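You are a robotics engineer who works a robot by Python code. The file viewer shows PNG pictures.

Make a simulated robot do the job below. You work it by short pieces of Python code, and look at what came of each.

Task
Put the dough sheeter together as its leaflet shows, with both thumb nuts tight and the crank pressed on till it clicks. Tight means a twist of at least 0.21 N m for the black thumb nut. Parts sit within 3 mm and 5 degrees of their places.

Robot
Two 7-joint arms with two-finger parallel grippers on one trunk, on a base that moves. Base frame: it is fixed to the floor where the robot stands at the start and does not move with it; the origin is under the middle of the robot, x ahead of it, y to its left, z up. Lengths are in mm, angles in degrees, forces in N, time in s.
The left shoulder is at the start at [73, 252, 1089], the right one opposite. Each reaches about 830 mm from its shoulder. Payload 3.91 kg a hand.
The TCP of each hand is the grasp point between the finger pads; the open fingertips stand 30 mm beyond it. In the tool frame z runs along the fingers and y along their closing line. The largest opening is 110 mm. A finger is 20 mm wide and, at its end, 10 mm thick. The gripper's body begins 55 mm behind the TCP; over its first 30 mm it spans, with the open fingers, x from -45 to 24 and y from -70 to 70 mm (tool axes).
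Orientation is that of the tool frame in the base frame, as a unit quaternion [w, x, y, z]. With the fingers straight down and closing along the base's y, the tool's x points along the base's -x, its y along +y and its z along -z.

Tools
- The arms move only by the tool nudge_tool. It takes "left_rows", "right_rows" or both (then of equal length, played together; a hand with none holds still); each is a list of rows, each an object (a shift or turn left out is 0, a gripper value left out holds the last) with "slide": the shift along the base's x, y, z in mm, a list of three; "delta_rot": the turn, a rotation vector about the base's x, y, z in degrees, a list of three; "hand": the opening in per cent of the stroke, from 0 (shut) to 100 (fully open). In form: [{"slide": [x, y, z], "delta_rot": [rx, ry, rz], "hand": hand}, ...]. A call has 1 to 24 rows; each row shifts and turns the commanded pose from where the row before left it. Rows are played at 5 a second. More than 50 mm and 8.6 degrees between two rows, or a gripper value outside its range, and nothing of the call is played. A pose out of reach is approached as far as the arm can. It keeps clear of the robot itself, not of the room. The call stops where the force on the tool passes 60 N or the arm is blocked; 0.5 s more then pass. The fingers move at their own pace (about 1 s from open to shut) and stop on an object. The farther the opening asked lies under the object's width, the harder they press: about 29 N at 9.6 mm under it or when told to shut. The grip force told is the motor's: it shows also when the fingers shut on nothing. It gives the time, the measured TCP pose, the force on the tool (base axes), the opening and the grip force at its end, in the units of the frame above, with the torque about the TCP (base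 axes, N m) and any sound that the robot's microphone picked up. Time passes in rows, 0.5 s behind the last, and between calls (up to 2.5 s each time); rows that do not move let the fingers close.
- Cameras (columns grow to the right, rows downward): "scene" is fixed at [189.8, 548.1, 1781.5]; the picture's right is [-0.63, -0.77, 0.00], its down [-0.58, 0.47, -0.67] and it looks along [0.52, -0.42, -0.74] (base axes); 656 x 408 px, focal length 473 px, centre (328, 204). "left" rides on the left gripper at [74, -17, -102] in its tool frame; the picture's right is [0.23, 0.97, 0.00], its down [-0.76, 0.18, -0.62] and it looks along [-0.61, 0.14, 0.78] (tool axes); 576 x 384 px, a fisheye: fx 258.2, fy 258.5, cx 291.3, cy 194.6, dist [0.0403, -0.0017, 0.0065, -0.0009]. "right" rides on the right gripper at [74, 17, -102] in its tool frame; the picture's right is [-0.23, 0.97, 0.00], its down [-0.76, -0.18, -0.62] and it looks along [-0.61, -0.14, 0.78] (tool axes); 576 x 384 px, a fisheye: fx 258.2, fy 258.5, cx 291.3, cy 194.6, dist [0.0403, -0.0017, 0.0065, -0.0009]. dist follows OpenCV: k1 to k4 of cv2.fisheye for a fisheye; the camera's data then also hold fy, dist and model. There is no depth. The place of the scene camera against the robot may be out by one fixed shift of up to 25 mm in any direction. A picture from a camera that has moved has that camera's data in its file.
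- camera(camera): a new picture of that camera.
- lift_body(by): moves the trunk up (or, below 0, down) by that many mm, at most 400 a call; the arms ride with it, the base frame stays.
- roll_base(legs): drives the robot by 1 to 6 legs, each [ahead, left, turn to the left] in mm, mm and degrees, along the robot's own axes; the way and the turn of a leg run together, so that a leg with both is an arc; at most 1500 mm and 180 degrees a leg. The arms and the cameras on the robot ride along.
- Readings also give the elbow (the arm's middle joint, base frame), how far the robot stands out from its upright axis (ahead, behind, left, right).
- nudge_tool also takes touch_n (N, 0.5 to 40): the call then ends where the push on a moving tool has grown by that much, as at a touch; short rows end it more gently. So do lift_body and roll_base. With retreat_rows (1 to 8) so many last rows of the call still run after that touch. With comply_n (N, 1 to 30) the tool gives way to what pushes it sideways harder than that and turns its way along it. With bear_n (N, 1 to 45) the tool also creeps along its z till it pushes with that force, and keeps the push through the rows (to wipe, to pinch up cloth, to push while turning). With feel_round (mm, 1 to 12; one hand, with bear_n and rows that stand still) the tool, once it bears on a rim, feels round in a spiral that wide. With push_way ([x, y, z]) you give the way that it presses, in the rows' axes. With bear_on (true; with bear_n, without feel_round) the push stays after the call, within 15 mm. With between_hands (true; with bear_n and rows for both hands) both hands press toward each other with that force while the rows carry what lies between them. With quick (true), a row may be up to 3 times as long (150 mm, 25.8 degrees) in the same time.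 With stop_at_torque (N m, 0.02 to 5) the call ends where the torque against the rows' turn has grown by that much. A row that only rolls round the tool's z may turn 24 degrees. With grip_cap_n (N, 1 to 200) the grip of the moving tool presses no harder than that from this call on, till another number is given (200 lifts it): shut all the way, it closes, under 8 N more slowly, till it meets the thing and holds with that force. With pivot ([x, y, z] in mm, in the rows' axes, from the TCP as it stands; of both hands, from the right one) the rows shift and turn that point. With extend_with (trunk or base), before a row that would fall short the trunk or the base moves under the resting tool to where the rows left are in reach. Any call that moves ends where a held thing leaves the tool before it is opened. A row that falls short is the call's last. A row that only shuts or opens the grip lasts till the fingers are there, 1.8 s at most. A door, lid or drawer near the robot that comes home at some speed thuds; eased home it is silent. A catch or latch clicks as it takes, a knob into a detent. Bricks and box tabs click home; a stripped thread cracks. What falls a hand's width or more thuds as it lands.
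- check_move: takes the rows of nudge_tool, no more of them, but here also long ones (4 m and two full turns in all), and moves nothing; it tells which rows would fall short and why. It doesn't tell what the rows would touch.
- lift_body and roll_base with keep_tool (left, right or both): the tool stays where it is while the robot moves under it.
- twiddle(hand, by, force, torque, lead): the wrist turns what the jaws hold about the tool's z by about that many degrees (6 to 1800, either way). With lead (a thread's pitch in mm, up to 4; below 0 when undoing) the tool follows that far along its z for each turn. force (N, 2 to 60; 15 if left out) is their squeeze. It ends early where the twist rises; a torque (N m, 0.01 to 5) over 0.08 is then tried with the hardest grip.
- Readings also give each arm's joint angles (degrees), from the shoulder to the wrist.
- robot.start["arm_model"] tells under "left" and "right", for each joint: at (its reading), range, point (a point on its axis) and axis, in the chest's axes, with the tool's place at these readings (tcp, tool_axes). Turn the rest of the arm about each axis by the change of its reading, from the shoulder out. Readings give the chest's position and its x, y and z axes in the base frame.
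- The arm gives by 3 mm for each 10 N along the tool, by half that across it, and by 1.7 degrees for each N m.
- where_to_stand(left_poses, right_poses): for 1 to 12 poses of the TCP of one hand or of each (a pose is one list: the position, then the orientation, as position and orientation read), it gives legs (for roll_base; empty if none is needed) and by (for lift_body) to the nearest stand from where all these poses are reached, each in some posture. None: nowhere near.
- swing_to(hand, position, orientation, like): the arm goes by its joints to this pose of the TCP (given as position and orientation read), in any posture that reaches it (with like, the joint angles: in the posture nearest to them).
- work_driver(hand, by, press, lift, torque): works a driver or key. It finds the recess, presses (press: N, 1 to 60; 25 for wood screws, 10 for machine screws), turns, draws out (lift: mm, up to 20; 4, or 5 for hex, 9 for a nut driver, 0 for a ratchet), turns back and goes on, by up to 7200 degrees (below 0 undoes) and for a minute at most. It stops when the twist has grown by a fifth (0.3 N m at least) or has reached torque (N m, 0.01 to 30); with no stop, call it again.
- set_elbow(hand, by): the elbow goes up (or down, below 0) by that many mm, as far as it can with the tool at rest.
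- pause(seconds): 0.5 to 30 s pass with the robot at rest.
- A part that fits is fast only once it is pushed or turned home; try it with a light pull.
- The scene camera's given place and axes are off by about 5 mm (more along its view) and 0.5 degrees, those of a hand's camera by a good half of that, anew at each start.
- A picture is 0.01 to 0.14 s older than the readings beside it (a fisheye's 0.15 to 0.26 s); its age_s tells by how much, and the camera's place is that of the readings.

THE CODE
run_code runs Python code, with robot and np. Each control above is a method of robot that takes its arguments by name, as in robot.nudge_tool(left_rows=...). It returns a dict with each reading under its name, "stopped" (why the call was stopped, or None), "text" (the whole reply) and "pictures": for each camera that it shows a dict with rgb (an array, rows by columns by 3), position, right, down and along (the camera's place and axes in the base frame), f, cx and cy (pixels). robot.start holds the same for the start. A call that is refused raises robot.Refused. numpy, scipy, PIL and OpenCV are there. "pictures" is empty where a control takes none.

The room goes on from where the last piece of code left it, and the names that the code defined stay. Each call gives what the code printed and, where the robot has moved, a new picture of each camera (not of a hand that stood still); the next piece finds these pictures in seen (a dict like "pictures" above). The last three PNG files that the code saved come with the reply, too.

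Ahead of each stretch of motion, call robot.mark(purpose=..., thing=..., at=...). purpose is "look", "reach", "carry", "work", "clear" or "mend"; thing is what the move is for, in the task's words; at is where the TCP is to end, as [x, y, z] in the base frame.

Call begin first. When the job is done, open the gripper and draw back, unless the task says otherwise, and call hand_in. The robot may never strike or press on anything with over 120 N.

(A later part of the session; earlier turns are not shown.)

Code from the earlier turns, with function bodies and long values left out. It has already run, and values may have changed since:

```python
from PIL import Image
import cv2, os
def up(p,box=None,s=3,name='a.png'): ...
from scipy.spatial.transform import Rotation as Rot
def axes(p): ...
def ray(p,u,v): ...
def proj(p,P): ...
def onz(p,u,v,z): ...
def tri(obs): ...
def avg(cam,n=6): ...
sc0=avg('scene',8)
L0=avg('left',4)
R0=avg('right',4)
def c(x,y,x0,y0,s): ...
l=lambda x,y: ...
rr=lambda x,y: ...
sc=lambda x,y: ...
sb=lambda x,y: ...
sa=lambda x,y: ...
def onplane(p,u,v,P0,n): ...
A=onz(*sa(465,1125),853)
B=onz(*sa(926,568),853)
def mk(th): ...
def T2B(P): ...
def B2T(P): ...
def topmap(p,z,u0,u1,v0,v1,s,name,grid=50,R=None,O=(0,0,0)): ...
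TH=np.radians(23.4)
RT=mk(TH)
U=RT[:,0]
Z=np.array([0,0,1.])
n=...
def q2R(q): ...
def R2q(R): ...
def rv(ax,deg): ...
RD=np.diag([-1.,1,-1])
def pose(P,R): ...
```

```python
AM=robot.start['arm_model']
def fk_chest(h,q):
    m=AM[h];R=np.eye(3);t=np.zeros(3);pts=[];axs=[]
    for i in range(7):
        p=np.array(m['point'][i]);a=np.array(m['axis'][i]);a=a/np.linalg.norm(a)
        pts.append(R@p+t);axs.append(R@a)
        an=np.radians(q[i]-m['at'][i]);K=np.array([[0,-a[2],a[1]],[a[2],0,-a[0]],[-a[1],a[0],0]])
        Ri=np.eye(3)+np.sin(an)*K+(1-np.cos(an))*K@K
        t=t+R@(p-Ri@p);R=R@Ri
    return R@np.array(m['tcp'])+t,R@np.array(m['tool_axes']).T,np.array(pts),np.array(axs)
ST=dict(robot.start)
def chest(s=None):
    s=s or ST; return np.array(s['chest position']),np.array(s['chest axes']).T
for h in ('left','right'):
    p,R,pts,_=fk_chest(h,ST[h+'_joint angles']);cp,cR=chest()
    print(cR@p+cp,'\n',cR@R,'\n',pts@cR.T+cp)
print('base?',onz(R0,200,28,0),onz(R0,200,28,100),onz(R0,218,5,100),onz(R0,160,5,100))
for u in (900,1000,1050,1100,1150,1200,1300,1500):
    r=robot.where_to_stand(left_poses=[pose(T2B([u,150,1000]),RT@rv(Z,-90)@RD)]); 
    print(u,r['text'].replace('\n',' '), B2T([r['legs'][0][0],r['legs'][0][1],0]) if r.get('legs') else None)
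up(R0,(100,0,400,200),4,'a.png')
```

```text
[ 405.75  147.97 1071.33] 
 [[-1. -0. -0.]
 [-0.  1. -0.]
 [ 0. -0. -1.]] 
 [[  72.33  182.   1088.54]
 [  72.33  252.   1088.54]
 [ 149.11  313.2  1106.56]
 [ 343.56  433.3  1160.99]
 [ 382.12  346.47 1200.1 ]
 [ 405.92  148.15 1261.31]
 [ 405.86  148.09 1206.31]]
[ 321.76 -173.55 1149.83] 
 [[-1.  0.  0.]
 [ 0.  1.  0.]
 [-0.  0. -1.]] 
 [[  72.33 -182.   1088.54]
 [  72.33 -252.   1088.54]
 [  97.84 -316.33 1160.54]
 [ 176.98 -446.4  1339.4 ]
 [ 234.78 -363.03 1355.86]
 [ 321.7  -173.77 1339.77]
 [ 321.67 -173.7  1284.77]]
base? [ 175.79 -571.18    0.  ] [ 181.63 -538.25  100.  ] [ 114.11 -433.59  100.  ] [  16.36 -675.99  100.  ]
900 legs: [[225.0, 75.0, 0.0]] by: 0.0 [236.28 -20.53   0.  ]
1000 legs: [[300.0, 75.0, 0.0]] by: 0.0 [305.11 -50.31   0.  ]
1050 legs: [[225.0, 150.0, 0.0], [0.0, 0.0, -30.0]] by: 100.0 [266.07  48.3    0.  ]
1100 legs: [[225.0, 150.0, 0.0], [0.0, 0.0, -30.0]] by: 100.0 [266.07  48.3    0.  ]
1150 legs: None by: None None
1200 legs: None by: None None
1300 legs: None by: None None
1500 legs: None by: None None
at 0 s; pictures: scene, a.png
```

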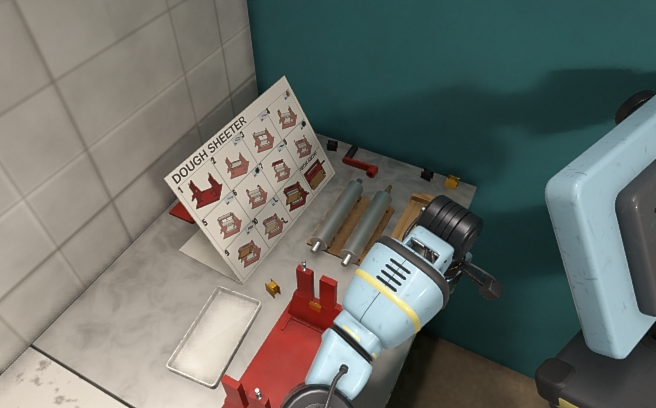

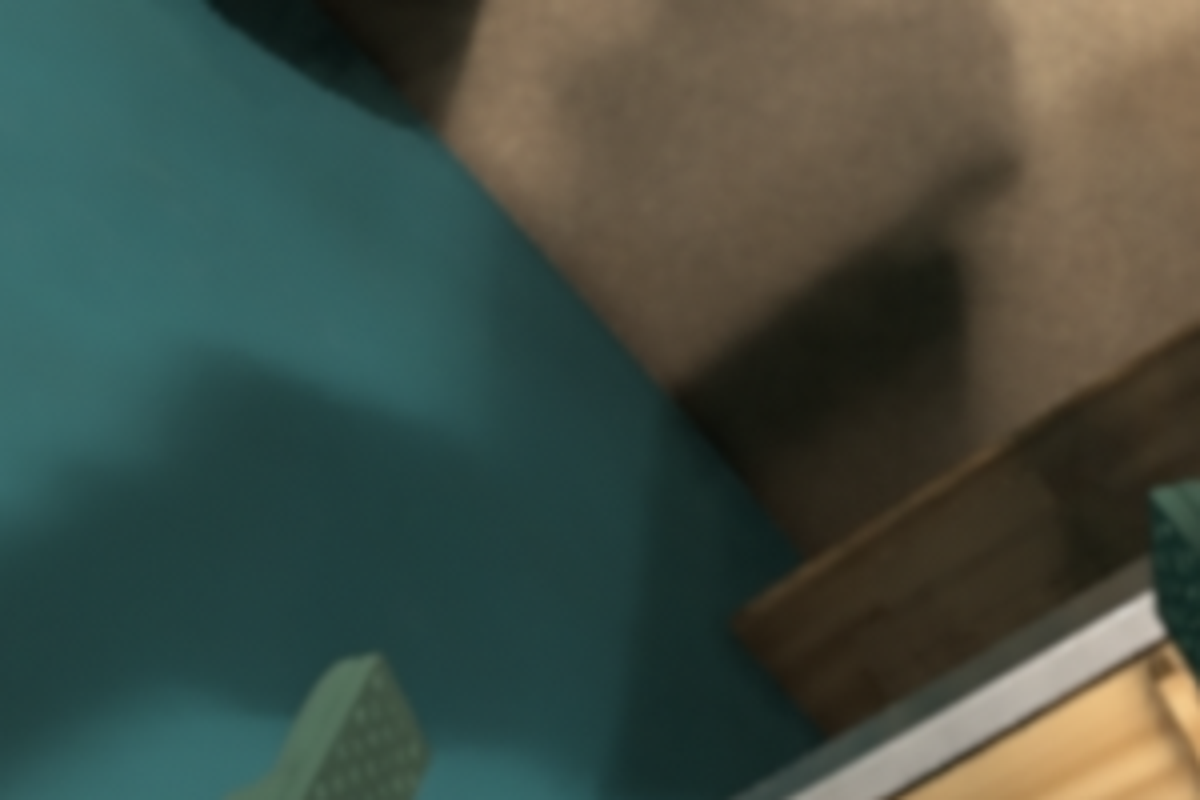

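```python
from scipy.spatial.transform import Slerp
def upd(r,show=True):
    global ST
    for k,v in r.items():
        if k not in('pictures',): ST[k]=v
    if show: status(r)
    return r
def cur(h): return B2T(ST[h+'_position']),RT.T@q2R(ST[h+'_orientation'])
KNOWN=('t:','left_','right_','trunk travel','robot x','stands out','chest ')
def status(r,hs=('left','right')):
    ex=[x for x in r['text'].split('\n') if not x.startswith(KNOWN)]
    print('t',r.get('t'),'stopped:',r.get('stopped'),'|',' / '.join(ex))
    for h in hs:
        P,R=cur(h)
        print(' ',h[0],'P',P.round(1),'z',R[:,2].round(3),'y',R[:,1].round(3),'F',B2T(ST[h+'_wrist_force']).round(1),'T',B2T(ST[h+'_ft_torque']).round(2),'w',ST[h+'_gripper_width'],'g',ST[h+'_gripper_force'],'el',B2T(ST[h+'_elbow']).round(0),'q',np.round(ST[h+'_joint angles']).astype(int).tolist())
def base():
    x,y,hd=ST['robot x, y, heading']; return B2T([x,y,0])[:2],hd-23.4
def mark(p,t,at): robot.mark(purpose=p,thing=t,at=[round(float(x),1) for x in T2B(at)])
mark('look','leaflet',cur('left')[0]+[0,0,120])
r=upd(robot.lift_body(by=120)); print(r['text'])
# gripper rail size from the hand camera
def totool(p,h,P): 
    return (np.array(P)-np.array(robot.start[h+'_position']))@q2R(robot.start[h+'_orientation'])
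for uv in [(108,203),(470,258),(78,264),(492,309)]:
    print(totool(L0,'left',onplane(L0,*uv,[407.2-24,0,0],[1,0,0])))
```

```text
t 2.0 stopped: None | 
  l P [ 433.5  -25.7 1191.2] z [-0. -0. -1.] y [ 0.4   0.92 -0.  ] F [0.8 0.4 0.5] T [0.03 0.03 0.01] w 110.1 g 0.1 el [ 462.  248. 1242.] q [109, 33, -64, 110, 102, -115, 79]
  r P [ 228.  -287.5 1268.9] z [-0.  0. -1.] y [0.4  0.92 0.  ] F [-0.4 -0.4  0.1] T [-0.01 -0.05  0.  ] w 110.0 g 0.0 el [ -32. -450. 1478.] q [-4, 144, 54, 118, -38, 82, -121]
t: 2.0
left_position: [408.0, 148.6, 1191.2]
left_orientation: [-0.002, 0.0, 1.0, -0.001]
left_wrist_force: [0.6, 0.7, 0.5]
left_ft_torque: [0.02, 0.04, 0.01]
left_gripper_width: 110.1
left_gripper_force: 0.1
left_joint angles: [108.8, 33.4, -63.5, 109.5, 102.1, -115.2, 79.4]
left_elbow: [325.7, 411.7, 1241.6]
right_position: [323.4, -173.3, 1268.9]
right_orientation: [-0.002, 0.0, 1.0, 0.001]
right_wrist_force: [-0.2, -0.5, 0.1]
right_ft_torque: [0.01, -0.05, 0.0]
right_gripper_width: 110.0
right_gripper_force: 0.0
right_joint angles: [-3.9, 143.9, 53.9, 117.6, -37.7, 82.2, -120.8]
right_elbow: [149.8, -425.8, 1477.8]
trunk travel left (down, up): [-473.0, 41.0]
robot x, y, heading: [-0.7, 4.1, 0.3]
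stands out: [453.0, 280.0, 487.0, 505.0]
chest position: [16.6, -0.2, 1224.9]
chest axes: [[0.9585, 0.0, -0.2851], [0.0, 1.0, 0.0], [0.2851, 0.0, 0.9585]]
[ 24.12 -58.56 -56.46]
[ 23.88  61.62 -55.64]
[ 24.11 -55.79 -77.33]
[ 23.88  59.75 -77.2 ]
at 2 s; pictures: scene, right, left
```

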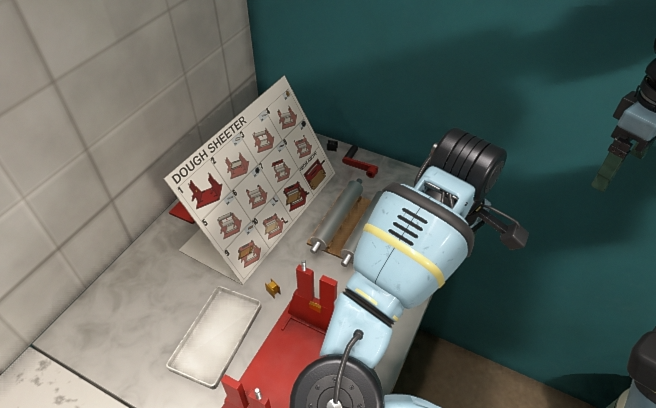

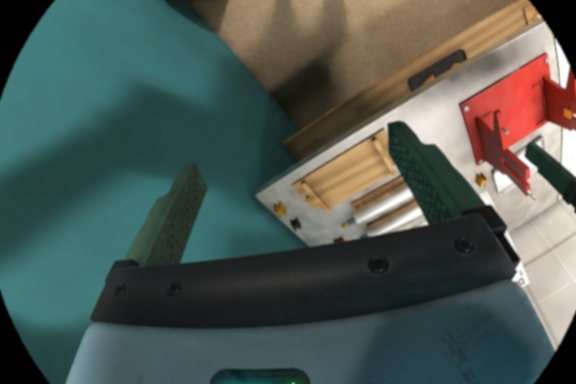

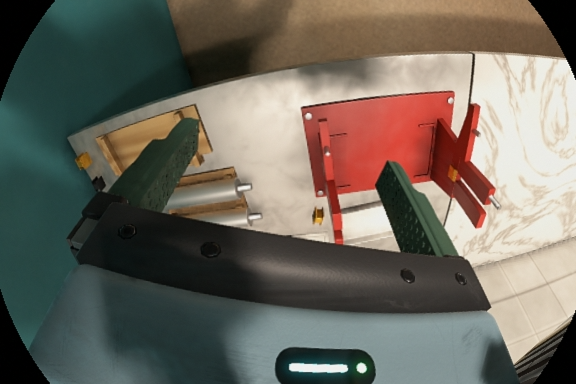

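```python
L1=seen['left'];R1=seen['right'];sc1=seen['scene']
def plan(h,wps,v=40,w=7.5,n=None,start=None,ease=True):
    """wps: list of (P,R or None,hand or None) in table frame -> poses"""
    P0,R0_=start or cur(h)
    Ps=[np.array(P0,float)];Rs=[R0_];Hs=[None]
    for wp in wps:
        Ps.append(np.array(wp[0],float) if wp[0] is not None else Ps[-1]);Rs.append(wp[1] if len(wp)>1 and wp[1] is not None else Rs[-1]);Hs.append(wp[2] if len(wp)>2 else None)
    d=[max(np.linalg.norm(Ps[i+1]-Ps[i])/v,np.degrees(Rot.from_matrix(Rs[i+1]@Rs[i].T).magnitude())/w,1e-3) for i in range(len(wps))]
    s=np.r_[0,np.cumsum(d)]
    if n is None: n=max(1,int(np.ceil(s[-1]+(1 if ease and s[-1]>1.5 else 0))))
    wt=np.ones(n)
    if ease and n>=3: wt[0]=wt[-1]=.5
    tt=np.r_[0,np.cumsum(wt)]/wt.sum()*s[-1]; tt=np.clip(tt,0,s[-1])
    sl=Slerp(s,Rot.from_matrix(np.array(Rs)))
    out=[]
    for t in tt:
        i=min(max(np.searchsorted(s,t,side='left'),1),len(s)-1)
        out.append((np.array([np.interp(t,s,[p[k] for p in Ps]) for k in range(3)]),sl(t).as_matrix(),Hs[i]))
    return out
def torows(ps):
    rows=[]
    for a,b in zip(ps[:-1],ps[1:]):
        row={'slide':[float(x) for x in T2B(b[0]-a[0])],'delta_rot':[float(x) for x in T2B(np.degrees(Rot.from_matrix(b[1]@a[1].T).as_rotvec()))]}
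        if b[2] is not None: row['hand']=float(np.clip(b[2]/1.1,0,100))
        rows.append(row)
    return rows
def chk(h,wps,start=None):
    P0,R0_=start or cur(h); ps=[(P0,R0_,None)]
    for wp in wps: ps.append((np.array(wp[0],float),wp[1] if len(wp)>1 and wp[1] is not None else ps[-1][1],None))
    r=robot.check_move(**{h+'_rows':torows(ps)}); print('CHK',h,r['text']); return r
def go(h,wps,v=40,w=7.5,n=None,tail=0,ease=True,show=True,**kw):
    rows=torows(plan(h,wps,v,w,n,ease=ease))+[{}]*tail
    for i in range(0,len(rows),24):
        r=upd(robot.nudge_tool(**{h+'_rows':rows[i:i+24]},**kw),False)
        if r['stopped']: break
    if show: status(r,(h,))
    return r
def go2(lw,rw,v=40,w=7.5,**kw):
    n=max(len(plan('left',lw,v,w)),len(plan('right',rw,v,w)))-1
    a=torows(plan('left',lw,v,w,n));b=torows(plan('right',rw,v,w,n))
    for i in range(0,n,24):
        r=upd(robot.nudge_tool(left_rows=a[i:i+24],right_rows=b[i:i+24],**kw),False)
        if r['stopped']: break
    status(r); return r
def grip(h,mm,**kw):
    r=upd(robot.nudge_tool(**{h+'_rows':[{'hand':float(mm/1.1)}]},**kw),False); status(r,(h,)); return r
X_,Y_=np.array([1.,0,0]),np.array([0,1.,0])
Rl=rv(Z,-23.4)@rv(Y_,-38)@RD
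Pl=np.array([648,-110,1240])+190*Rl[:,2]; print(Pl)
r=chk('left',[(Pl,Rl)]); print(r.keys())
```

```text
[ 755.35 -156.46 1090.28]
CHK left every row is in reach
dict_keys(['stopped', 'text', 'every row is in reach', 'pictures'])
at 2 s; pictures: scene
```

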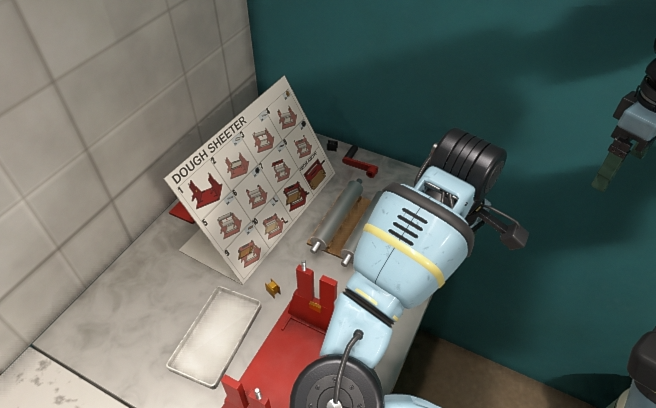

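```python
mark('look','leaflet',Pl)
r=go('left',[(Pl,Rl)])
L2=avg('left',8)
def rectq(p,Q,W,Hh,name):
    a,b=np.meshgrid(np.linspace(0,1,W),np.linspace(0,1,Hh))
    Q=[np.array(q,float) for q in Q]
    P=(Q[0]*((1-a)*(1-b))[...,None]+Q[1]*(a*(1-b))[...,None]+Q[2]*(a*b)[...,None]+Q[3]*((1-a)*b)[...,None])
    q=proj(p,T2B(P)).astype(np.float32)
    im=cv2.remap(p['rgb'],q[...,0],q[...,1],cv2.INTER_LANCZOS4)
    if name: Image.fromarray(im).save(name)
    return im
LQ=[[985.7,-10.3,1119.4],[960,-432,1120.7],[811,-423.6,853],[834.5,-2,853]]
rectq(L2,LQ,1500,1100,'a.png'); up(L2,None,2.5,'b.png')
```

```text
t 4.7 stopped: None | left joints allow a turn about the tool's z of: [210.0, -140.0]
  l P [ 753.5 -155.2 1090. ] z [ 0.57 -0.25 -0.79] y [0.4  0.92 0.  ] F [-0.2  1.4  0.7] T [ 0.01 -0.01 -0.01] w 110.1 g 0.0 el [ 456.  131. 1215.] q [105, 14, -81, 48, 61, -64, 38]
at 5 s; pictures: scene, left, a.png, b.png
```

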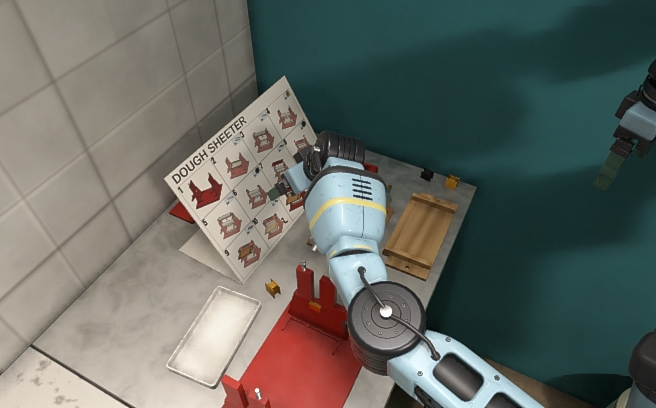

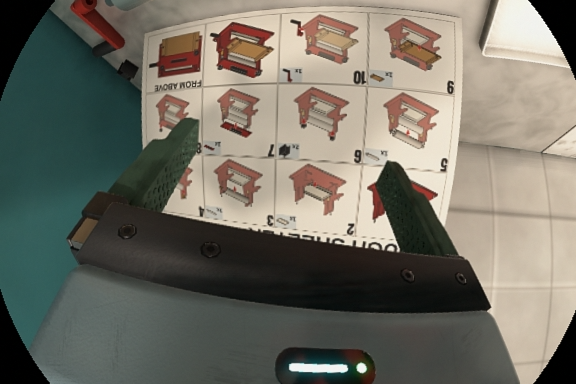

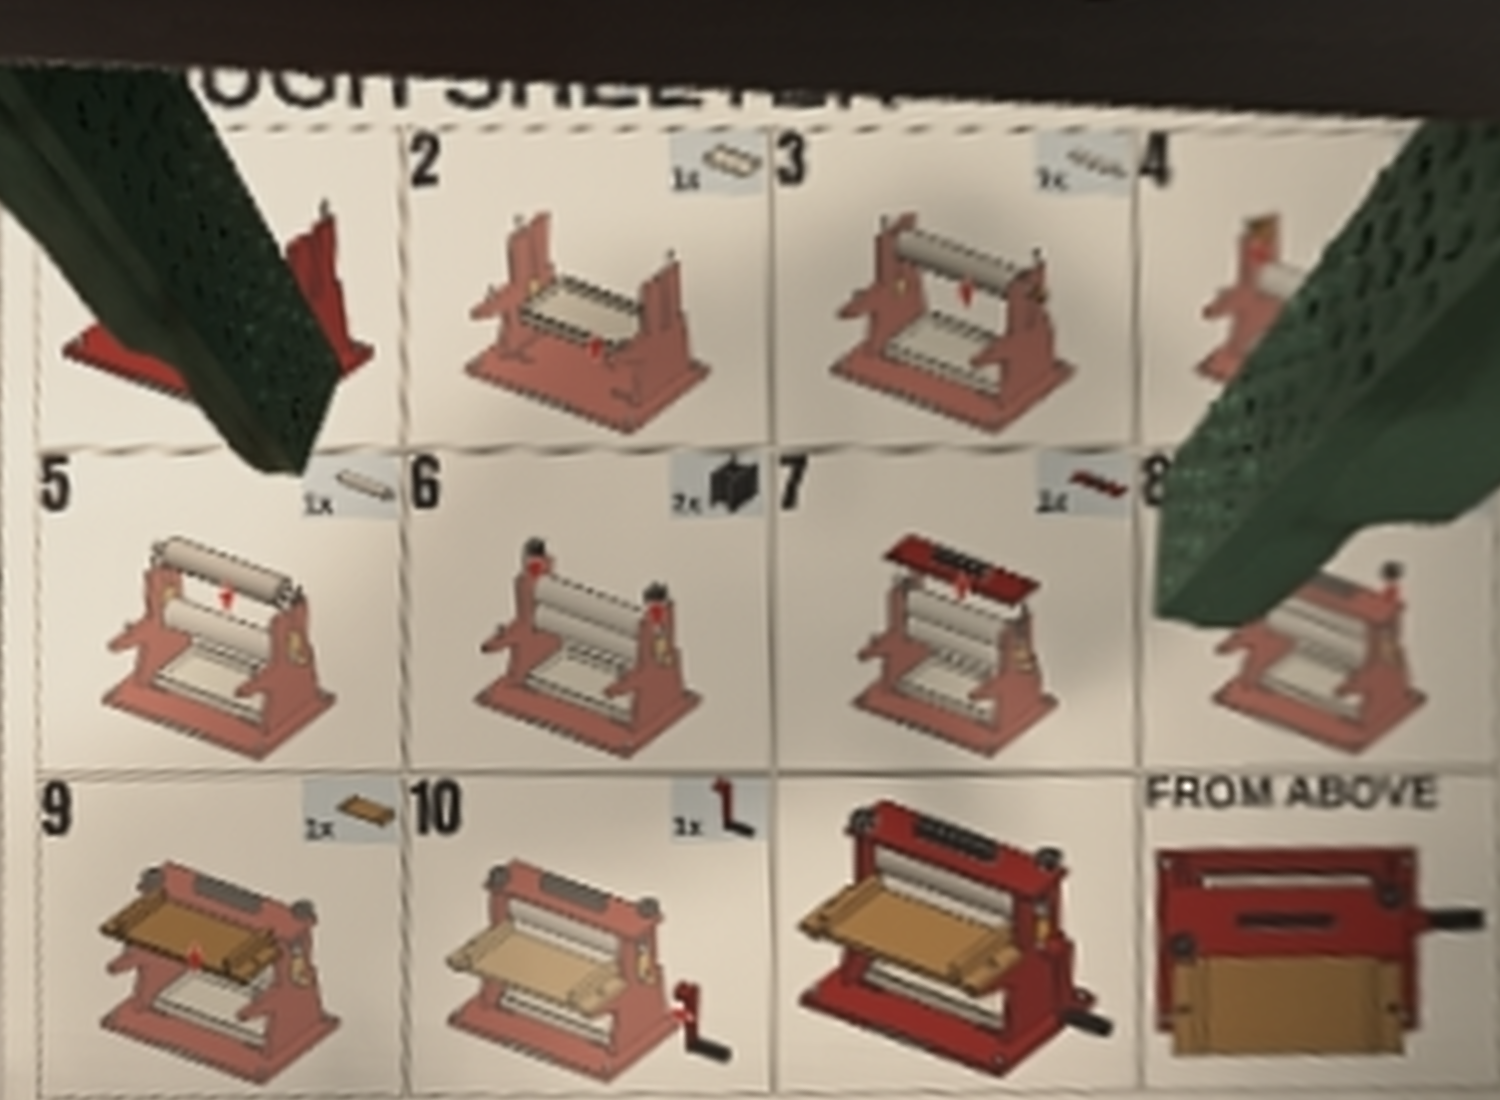

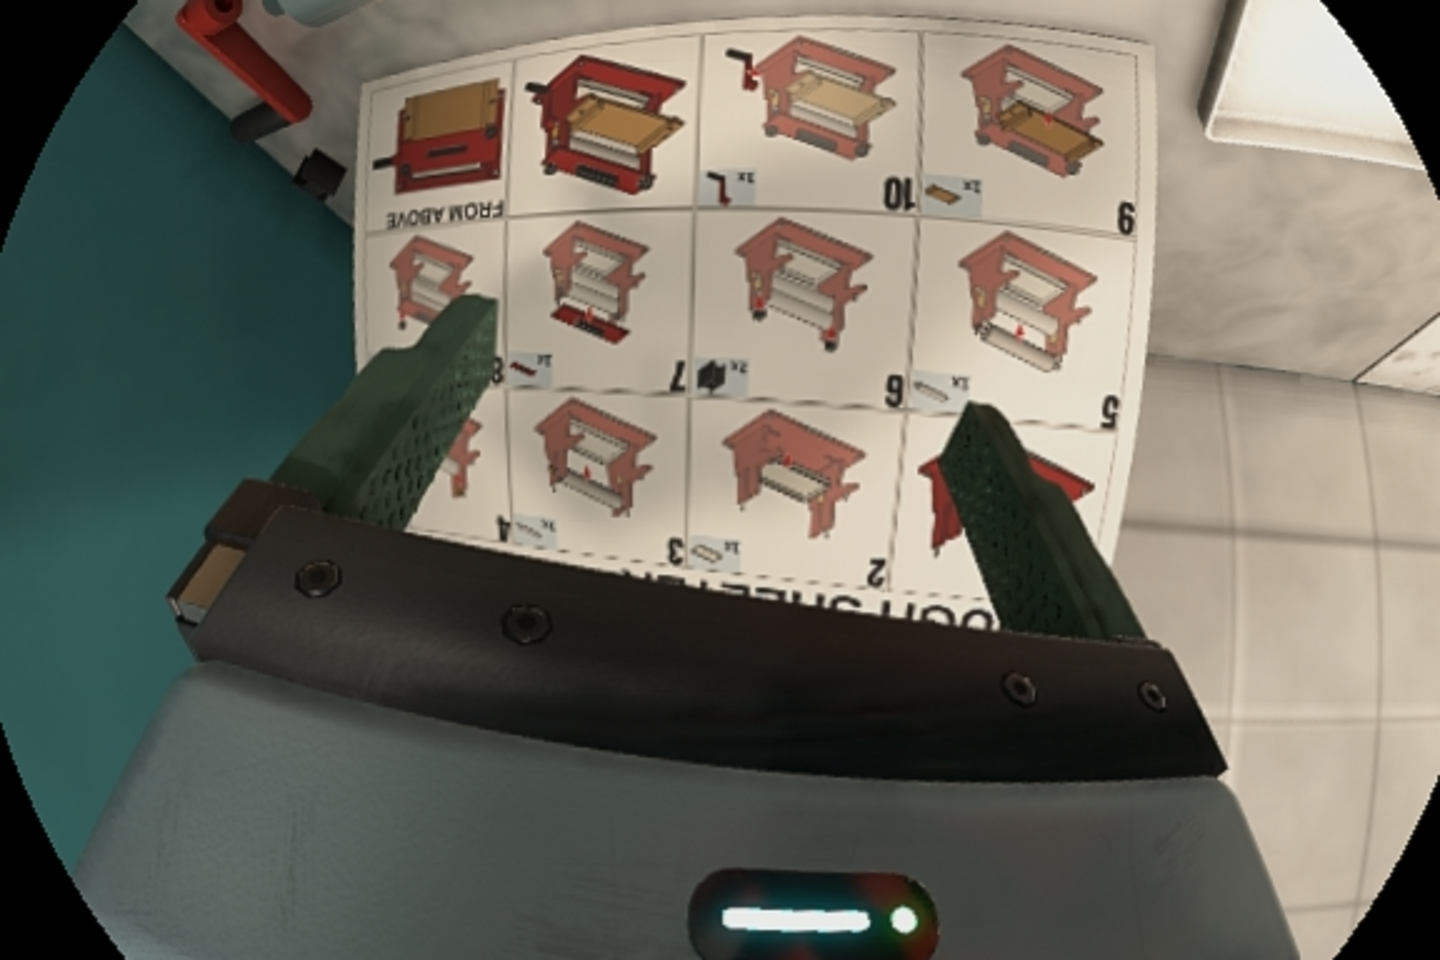

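```python
sc2=avg('scene',8)
im=rectq(L2,LQ,3000,2200,None)
Image.fromarray(np.vstack([im[1550:2200,800:2300],np.hstack([im[250:900,1530:2280],im[1550:2200,2250:3000]])])).save('a.png')
def gam(p,g=0.6):
    q=dict(p);q['rgb']=(255*(p['rgb']/255.)**g).astype(np.uint8);return q
up(gam(sc2),(370,155,490,290),8,'b.png')
up(gam(L2),(50,0,170,100),10,'c.png')
```

```text
at 5 s; pictures: a.png, b.png, c.png
```

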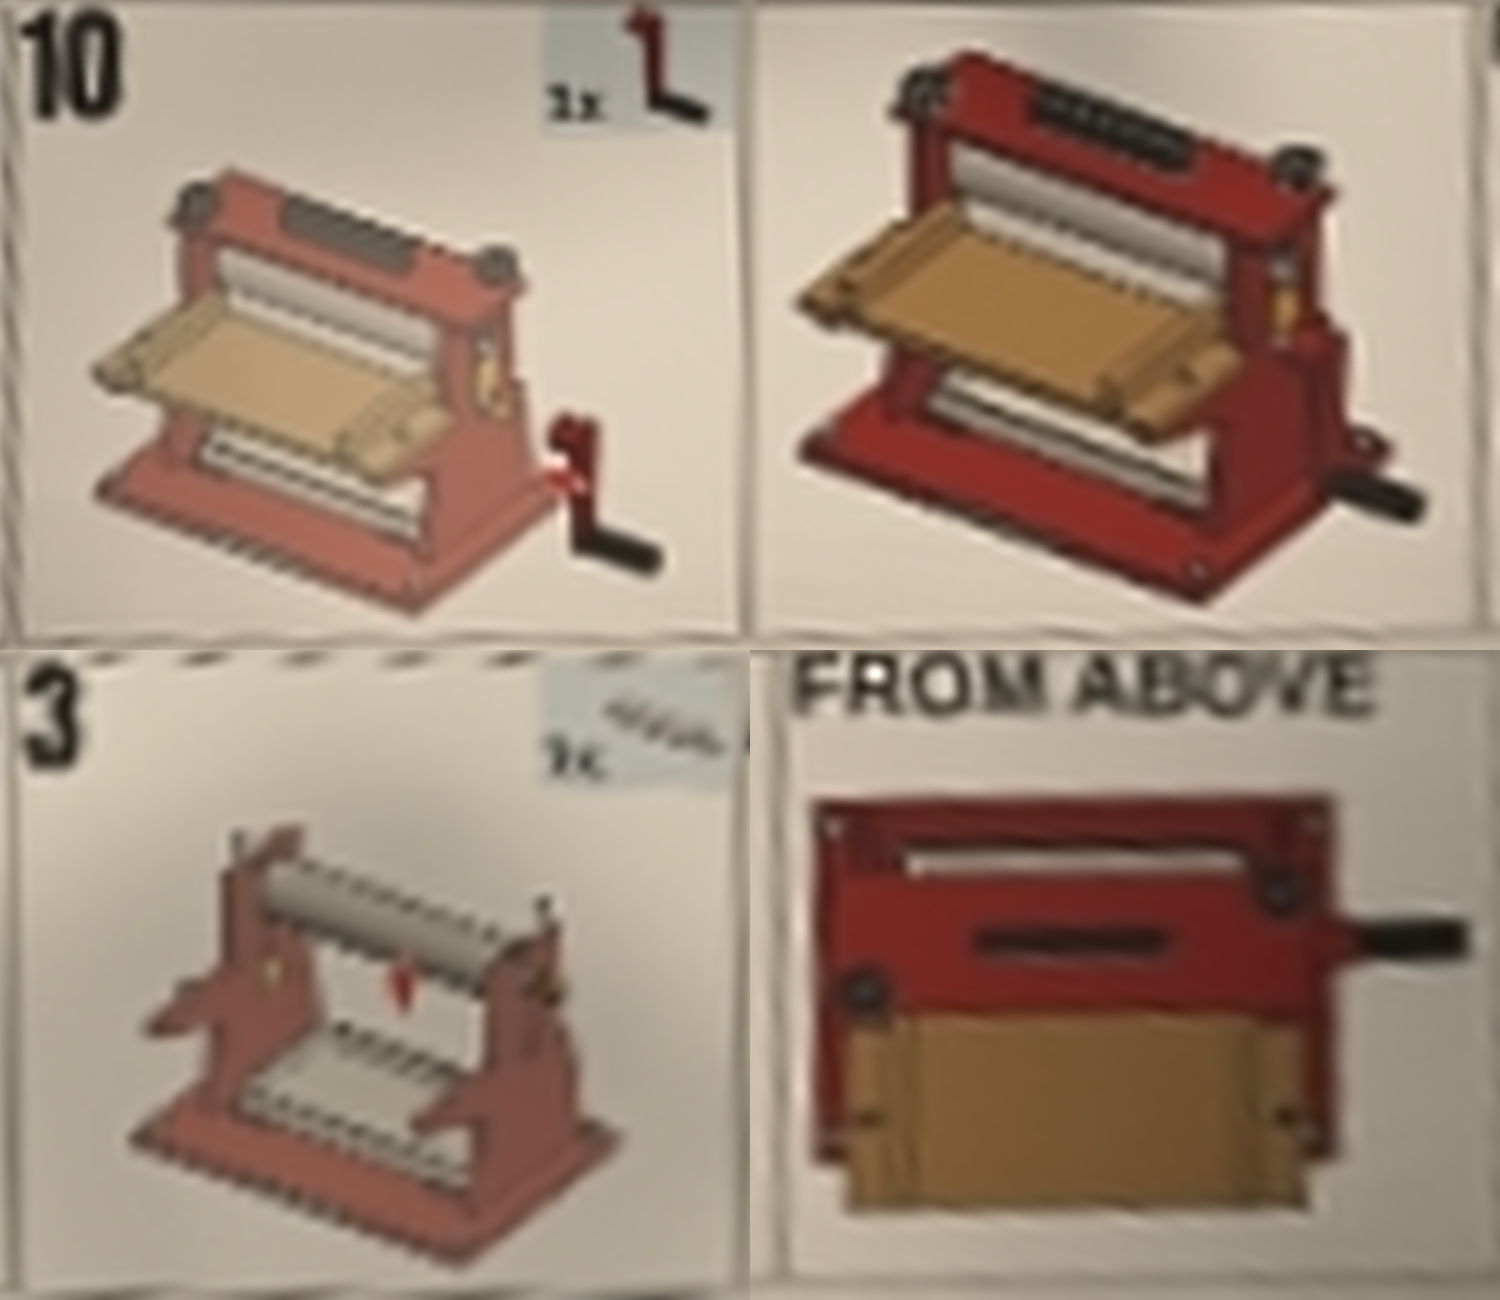

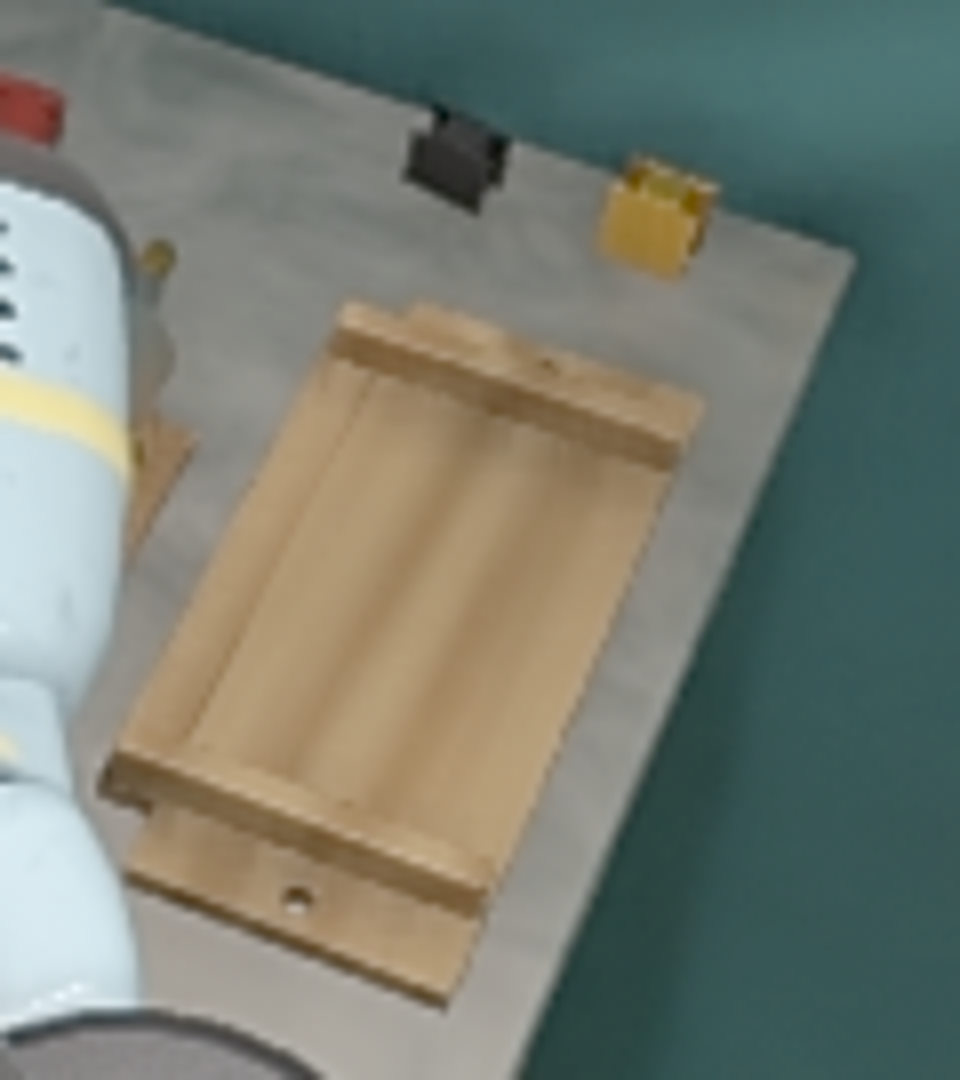

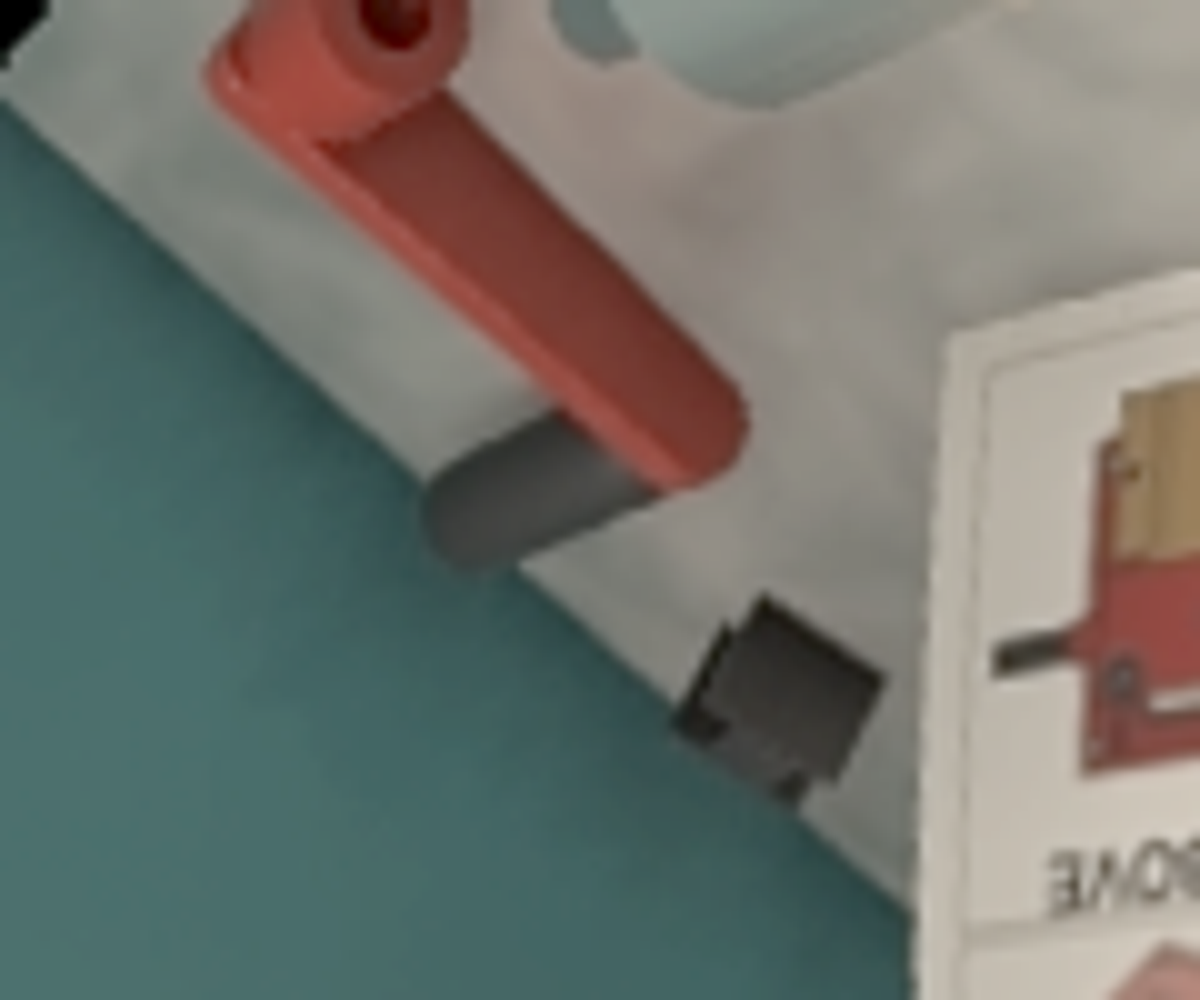

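```python
def leg_to(u,v,hd):
    x,y,h0=ST['robot x, y, heading'];d=T2B([u,v,0])-[x,y,0];th=np.radians(hd+23.4-h0)
    k=np.sinc(th/2/np.pi); b=mk(np.radians(h0)+th/2).T@d/k
    return [float(b[0]),float(b[1]),float(np.degrees(th))]
def simleg(leg,pts,n=8):
    x,y,h0=ST['robot x, y, heading'];h0=np.radians(h0);o=np.array([x,y,0])
    loc=[mk(h0).T@(T2B(p)-o) for p in pts]
    for f in np.linspace(0,1,n+1):
        th=np.radians(leg[2])*f;oo=o+mk(h0+th/2)@np.array([leg[0],leg[1],0])*f*np.sinc(th/2/np.pi)
        print(round(f,2),[B2T(oo+mk(h0+th)@p).round(0).tolist() for p in loc])
X,e=tri([(R0,284,156),(R1,284,142)]);print('cab',B2T(X),e)
leg=leg_to(265,95,0);print(leg)
P,R=cur('left')
simleg(leg,[P+R@[0,-65,30],P+R@[-45,-70,-55],B2T(ST['right_elbow']),cur('right')[0]])
for P in ([900,100,1000],[930,200,1000],[950,300,1000],[930,400,1000]):
    r=robot.where_to_stand(left_poses=[pose(T2B(P),RT@rv(Z,-90)@RD)],right_poses=[pose(T2B([880,-200,950]),RT@RD)]); 
    print(P,r['text'].replace('\n',' '), B2T([r['legs'][0][0],r['legs'][0][1],0]) if r.get('legs') else None)
```

```text
cab [ 527.57 -548.49  437.69] [2.3, 2.3]
[242.19064865585074, 142.92450850265294, 23.099999999999998]
0.0 [[745.0, -222.0, 1066.0], [727.0, -220.0, 1161.0], [-35.0, -454.0, 1481.0], [227.0, -286.0, 1270.0]]
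0.12 [[790.0, -179.0, 1066.0], [772.0, -178.0, 1161.0], [23.0, -450.0, 1481.0], [276.0, -269.0, 1270.0]]
0.25 [[833.0, -134.0, 1066.0], [815.0, -133.0, 1161.0], [81.0, -443.0, 1481.0], [324.0, -249.0, 1270.0]]
0.38 [[873.0, -86.0, 1066.0], [855.0, -87.0, 1161.0], [138.0, -433.0, 1481.0], [371.0, -227.0, 1270.0]]
0.5 [[912.0, -37.0, 1066.0], [894.0, -38.0, 1161.0], [194.0, -420.0, 1481.0], [417.0, -203.0, 1270.0]]
0.62 [[947.0, 15.0, 1066.0], [929.0, 12.0, 1161.0], [250.0, -404.0, 1481.0], [462.0, -176.0, 1270.0]]
0.75 [[980.0, 68.0, 1066.0], [962.0, 65.0, 1161.0], [305.0, -386.0, 1481.0], [505.0, -147.0, 1270.0]]
0.88 [[1010.0, 122.0, 1066.0], [993.0, 118.0, 1161.0], [359.0, -364.0, 1481.0], [546.0, -116.0, 1270.0]]
1.0 [[1038.0, 179.0, 1066.0], [1021.0, 174.0, 1161.0], [412.0, -340.0, 1481.0], [587.0, -83.0, 1270.0]]
[900, 100, 1000] legs: [[300.0, 150.0, 0.0], [0.0, 0.0, 15.0]] by: -100.0 [334.9   18.52   0.  ]
[930, 200, 1000] legs: [[300.0, 150.0, 0.0], [0.0, 0.0, 15.0]] by: -100.0 [334.9   18.52   0.  ]
[950, 300, 1000] legs: [[375.0, 150.0, 0.0], [0.0, 0.0, 15.0]] by: 0.0 [403.73 -11.27   0.  ]
[930, 400, 1000] legs: [[375.0, 150.0, 0.0], [0.0, 0.0, 15.0]] by: 0.0 [403.73 -11.27   0.  ]
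at 5 s; pictures: scene
```

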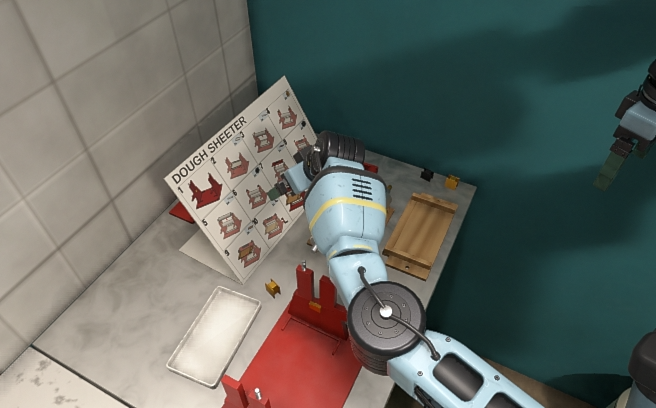

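```python
leg=leg_to(150,95,0)
mark('reach','tray',[1010,240,1090])
r=upd(robot.roll_base(legs=[leg,[115,0,0]]));print(r['text']);print(base())
```

```text
t 7.6 stopped: None | 
  l P [1019.5  239.7 1088.9] z [ 0.62 -0.01 -0.79] y [0.01 1.   0.  ] F [ 0.2 -0.5 -0.2] T [0.01 0.03 0.01] w 110.1 g 0.0 el [ 628.  392. 1215.] q [105, 14, -81, 48, 60, -64, 38]
  r P [ 585.8  -85.5 1269.8] z [-0.  0. -1.] y [0.01 1.   0.  ] F [0.7 0.  1.2] T [-0.01 -0.02  0.04] w 110.0 g 0.0 el [ 410. -342. 1478.] q [-4, 144, 54, 118, -38, 82, -121]
t: 7.6
left_position: [840.4, 624.9, 1088.9]
left_orientation: [0.32, -0.188, 0.926, 0.065]
left_wrist_force: [0.4, -0.4, -0.2]
left_ft_torque: [0.0, 0.03, 0.01]
left_gripper_width: 110.1
left_gripper_force: 0.0
left_joint angles: [105.0, 13.9, -81.1, 48.3, 60.5, -64.1, 38.2]
left_elbow: [421.3, 608.9, 1215.0]
right_position: [571.6, 154.2, 1269.8]
right_orientation: [-0.002, -0.2, 0.98, 0.0]
right_wrist_force: [0.6, 0.3, 1.2]
right_ft_torque: [0.0, -0.02, 0.04]
right_gripper_width: 110.0
right_gripper_force: 0.0
right_joint angles: [-3.7, 143.8, 54.0, 117.6, -37.6, 82.3, -120.7]
right_elbow: [512.2, -150.5, 1477.8]
trunk travel left (down, up): [-473.0, 41.0]
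robot x, y, heading: [205.6, 185.4, 23.0]
stands out: [781.0, 280.0, 375.0, 505.0]
chest position: [222.2, 194.0, 1224.8]
chest axes: [[0.882, 0.3743, -0.2861], [-0.3906, 0.9205, 0.0001], [0.2634, 0.1117, 0.9582]]
(array([262.32,  88.5 ]), -0.3999999999999986)
at 8 s; pictures: scene, right, left
```

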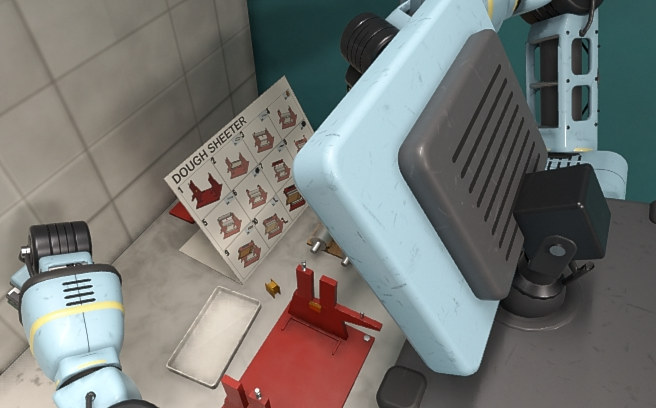

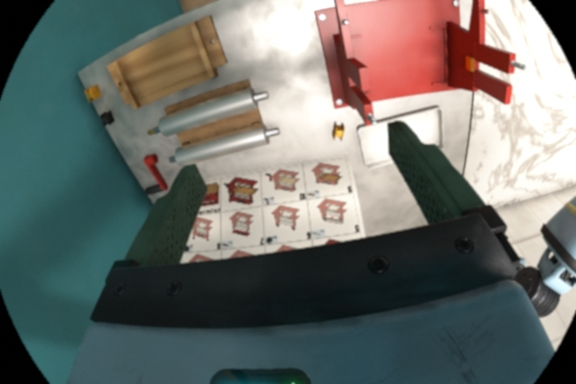

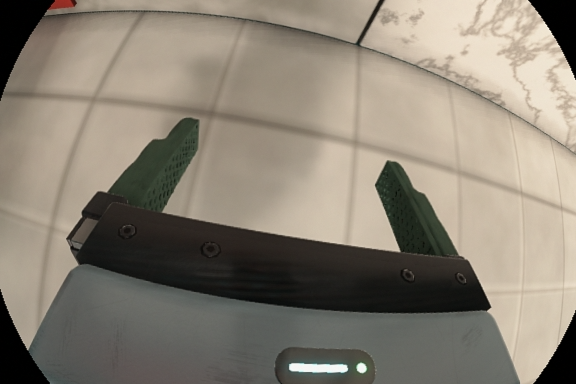

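```python
R3=avg('right',6);L3=seen['left'];sc3=avg('scene',6)
RLx=rv(Z,-90)@RD     # camera on the +v side
RRx=rv(Z,90)@RD      # camera on the -v side
Rl=rv(X_,-35)@RLx; print(Rl[:,2])
Pl=np.array([900,235,1165])+190*Rl[:,2]
r=chk('left',[(Pl,Rl)])
if r['every row is in reach'] is not None and 'every row is in reach'==r['text'].strip():
    mark('reach','tray',Pl)
    r=go('left',[(Pl,Rl)])
    L4=avg('left',8); up(gam(L4,.8),(0,0,576,280),2.6,'a.png')
    topmap(R3,853,400,950,-600,350,1.6,'b.png',50)
```

```text
[ 0.   -0.57 -0.82]
CHK left every row is in reach
t 10.6 stopped: None | left joints allow a turn about the tool's z of: [110.0, -230.0]
  l P [ 898.4  126.9 1010.1] z [ 0.   -0.57 -0.82] y [ 1. -0.  0.] F [ 0.6 -0.5 -0.7] T [-0.   -0.03  0.01] w 110.1 g 0.0 el [ 627.  384. 1152.] q [93, 12, -69, 49, 98, -75, -59]
at 11 s; pictures: scene, left, a.png, b.png
```

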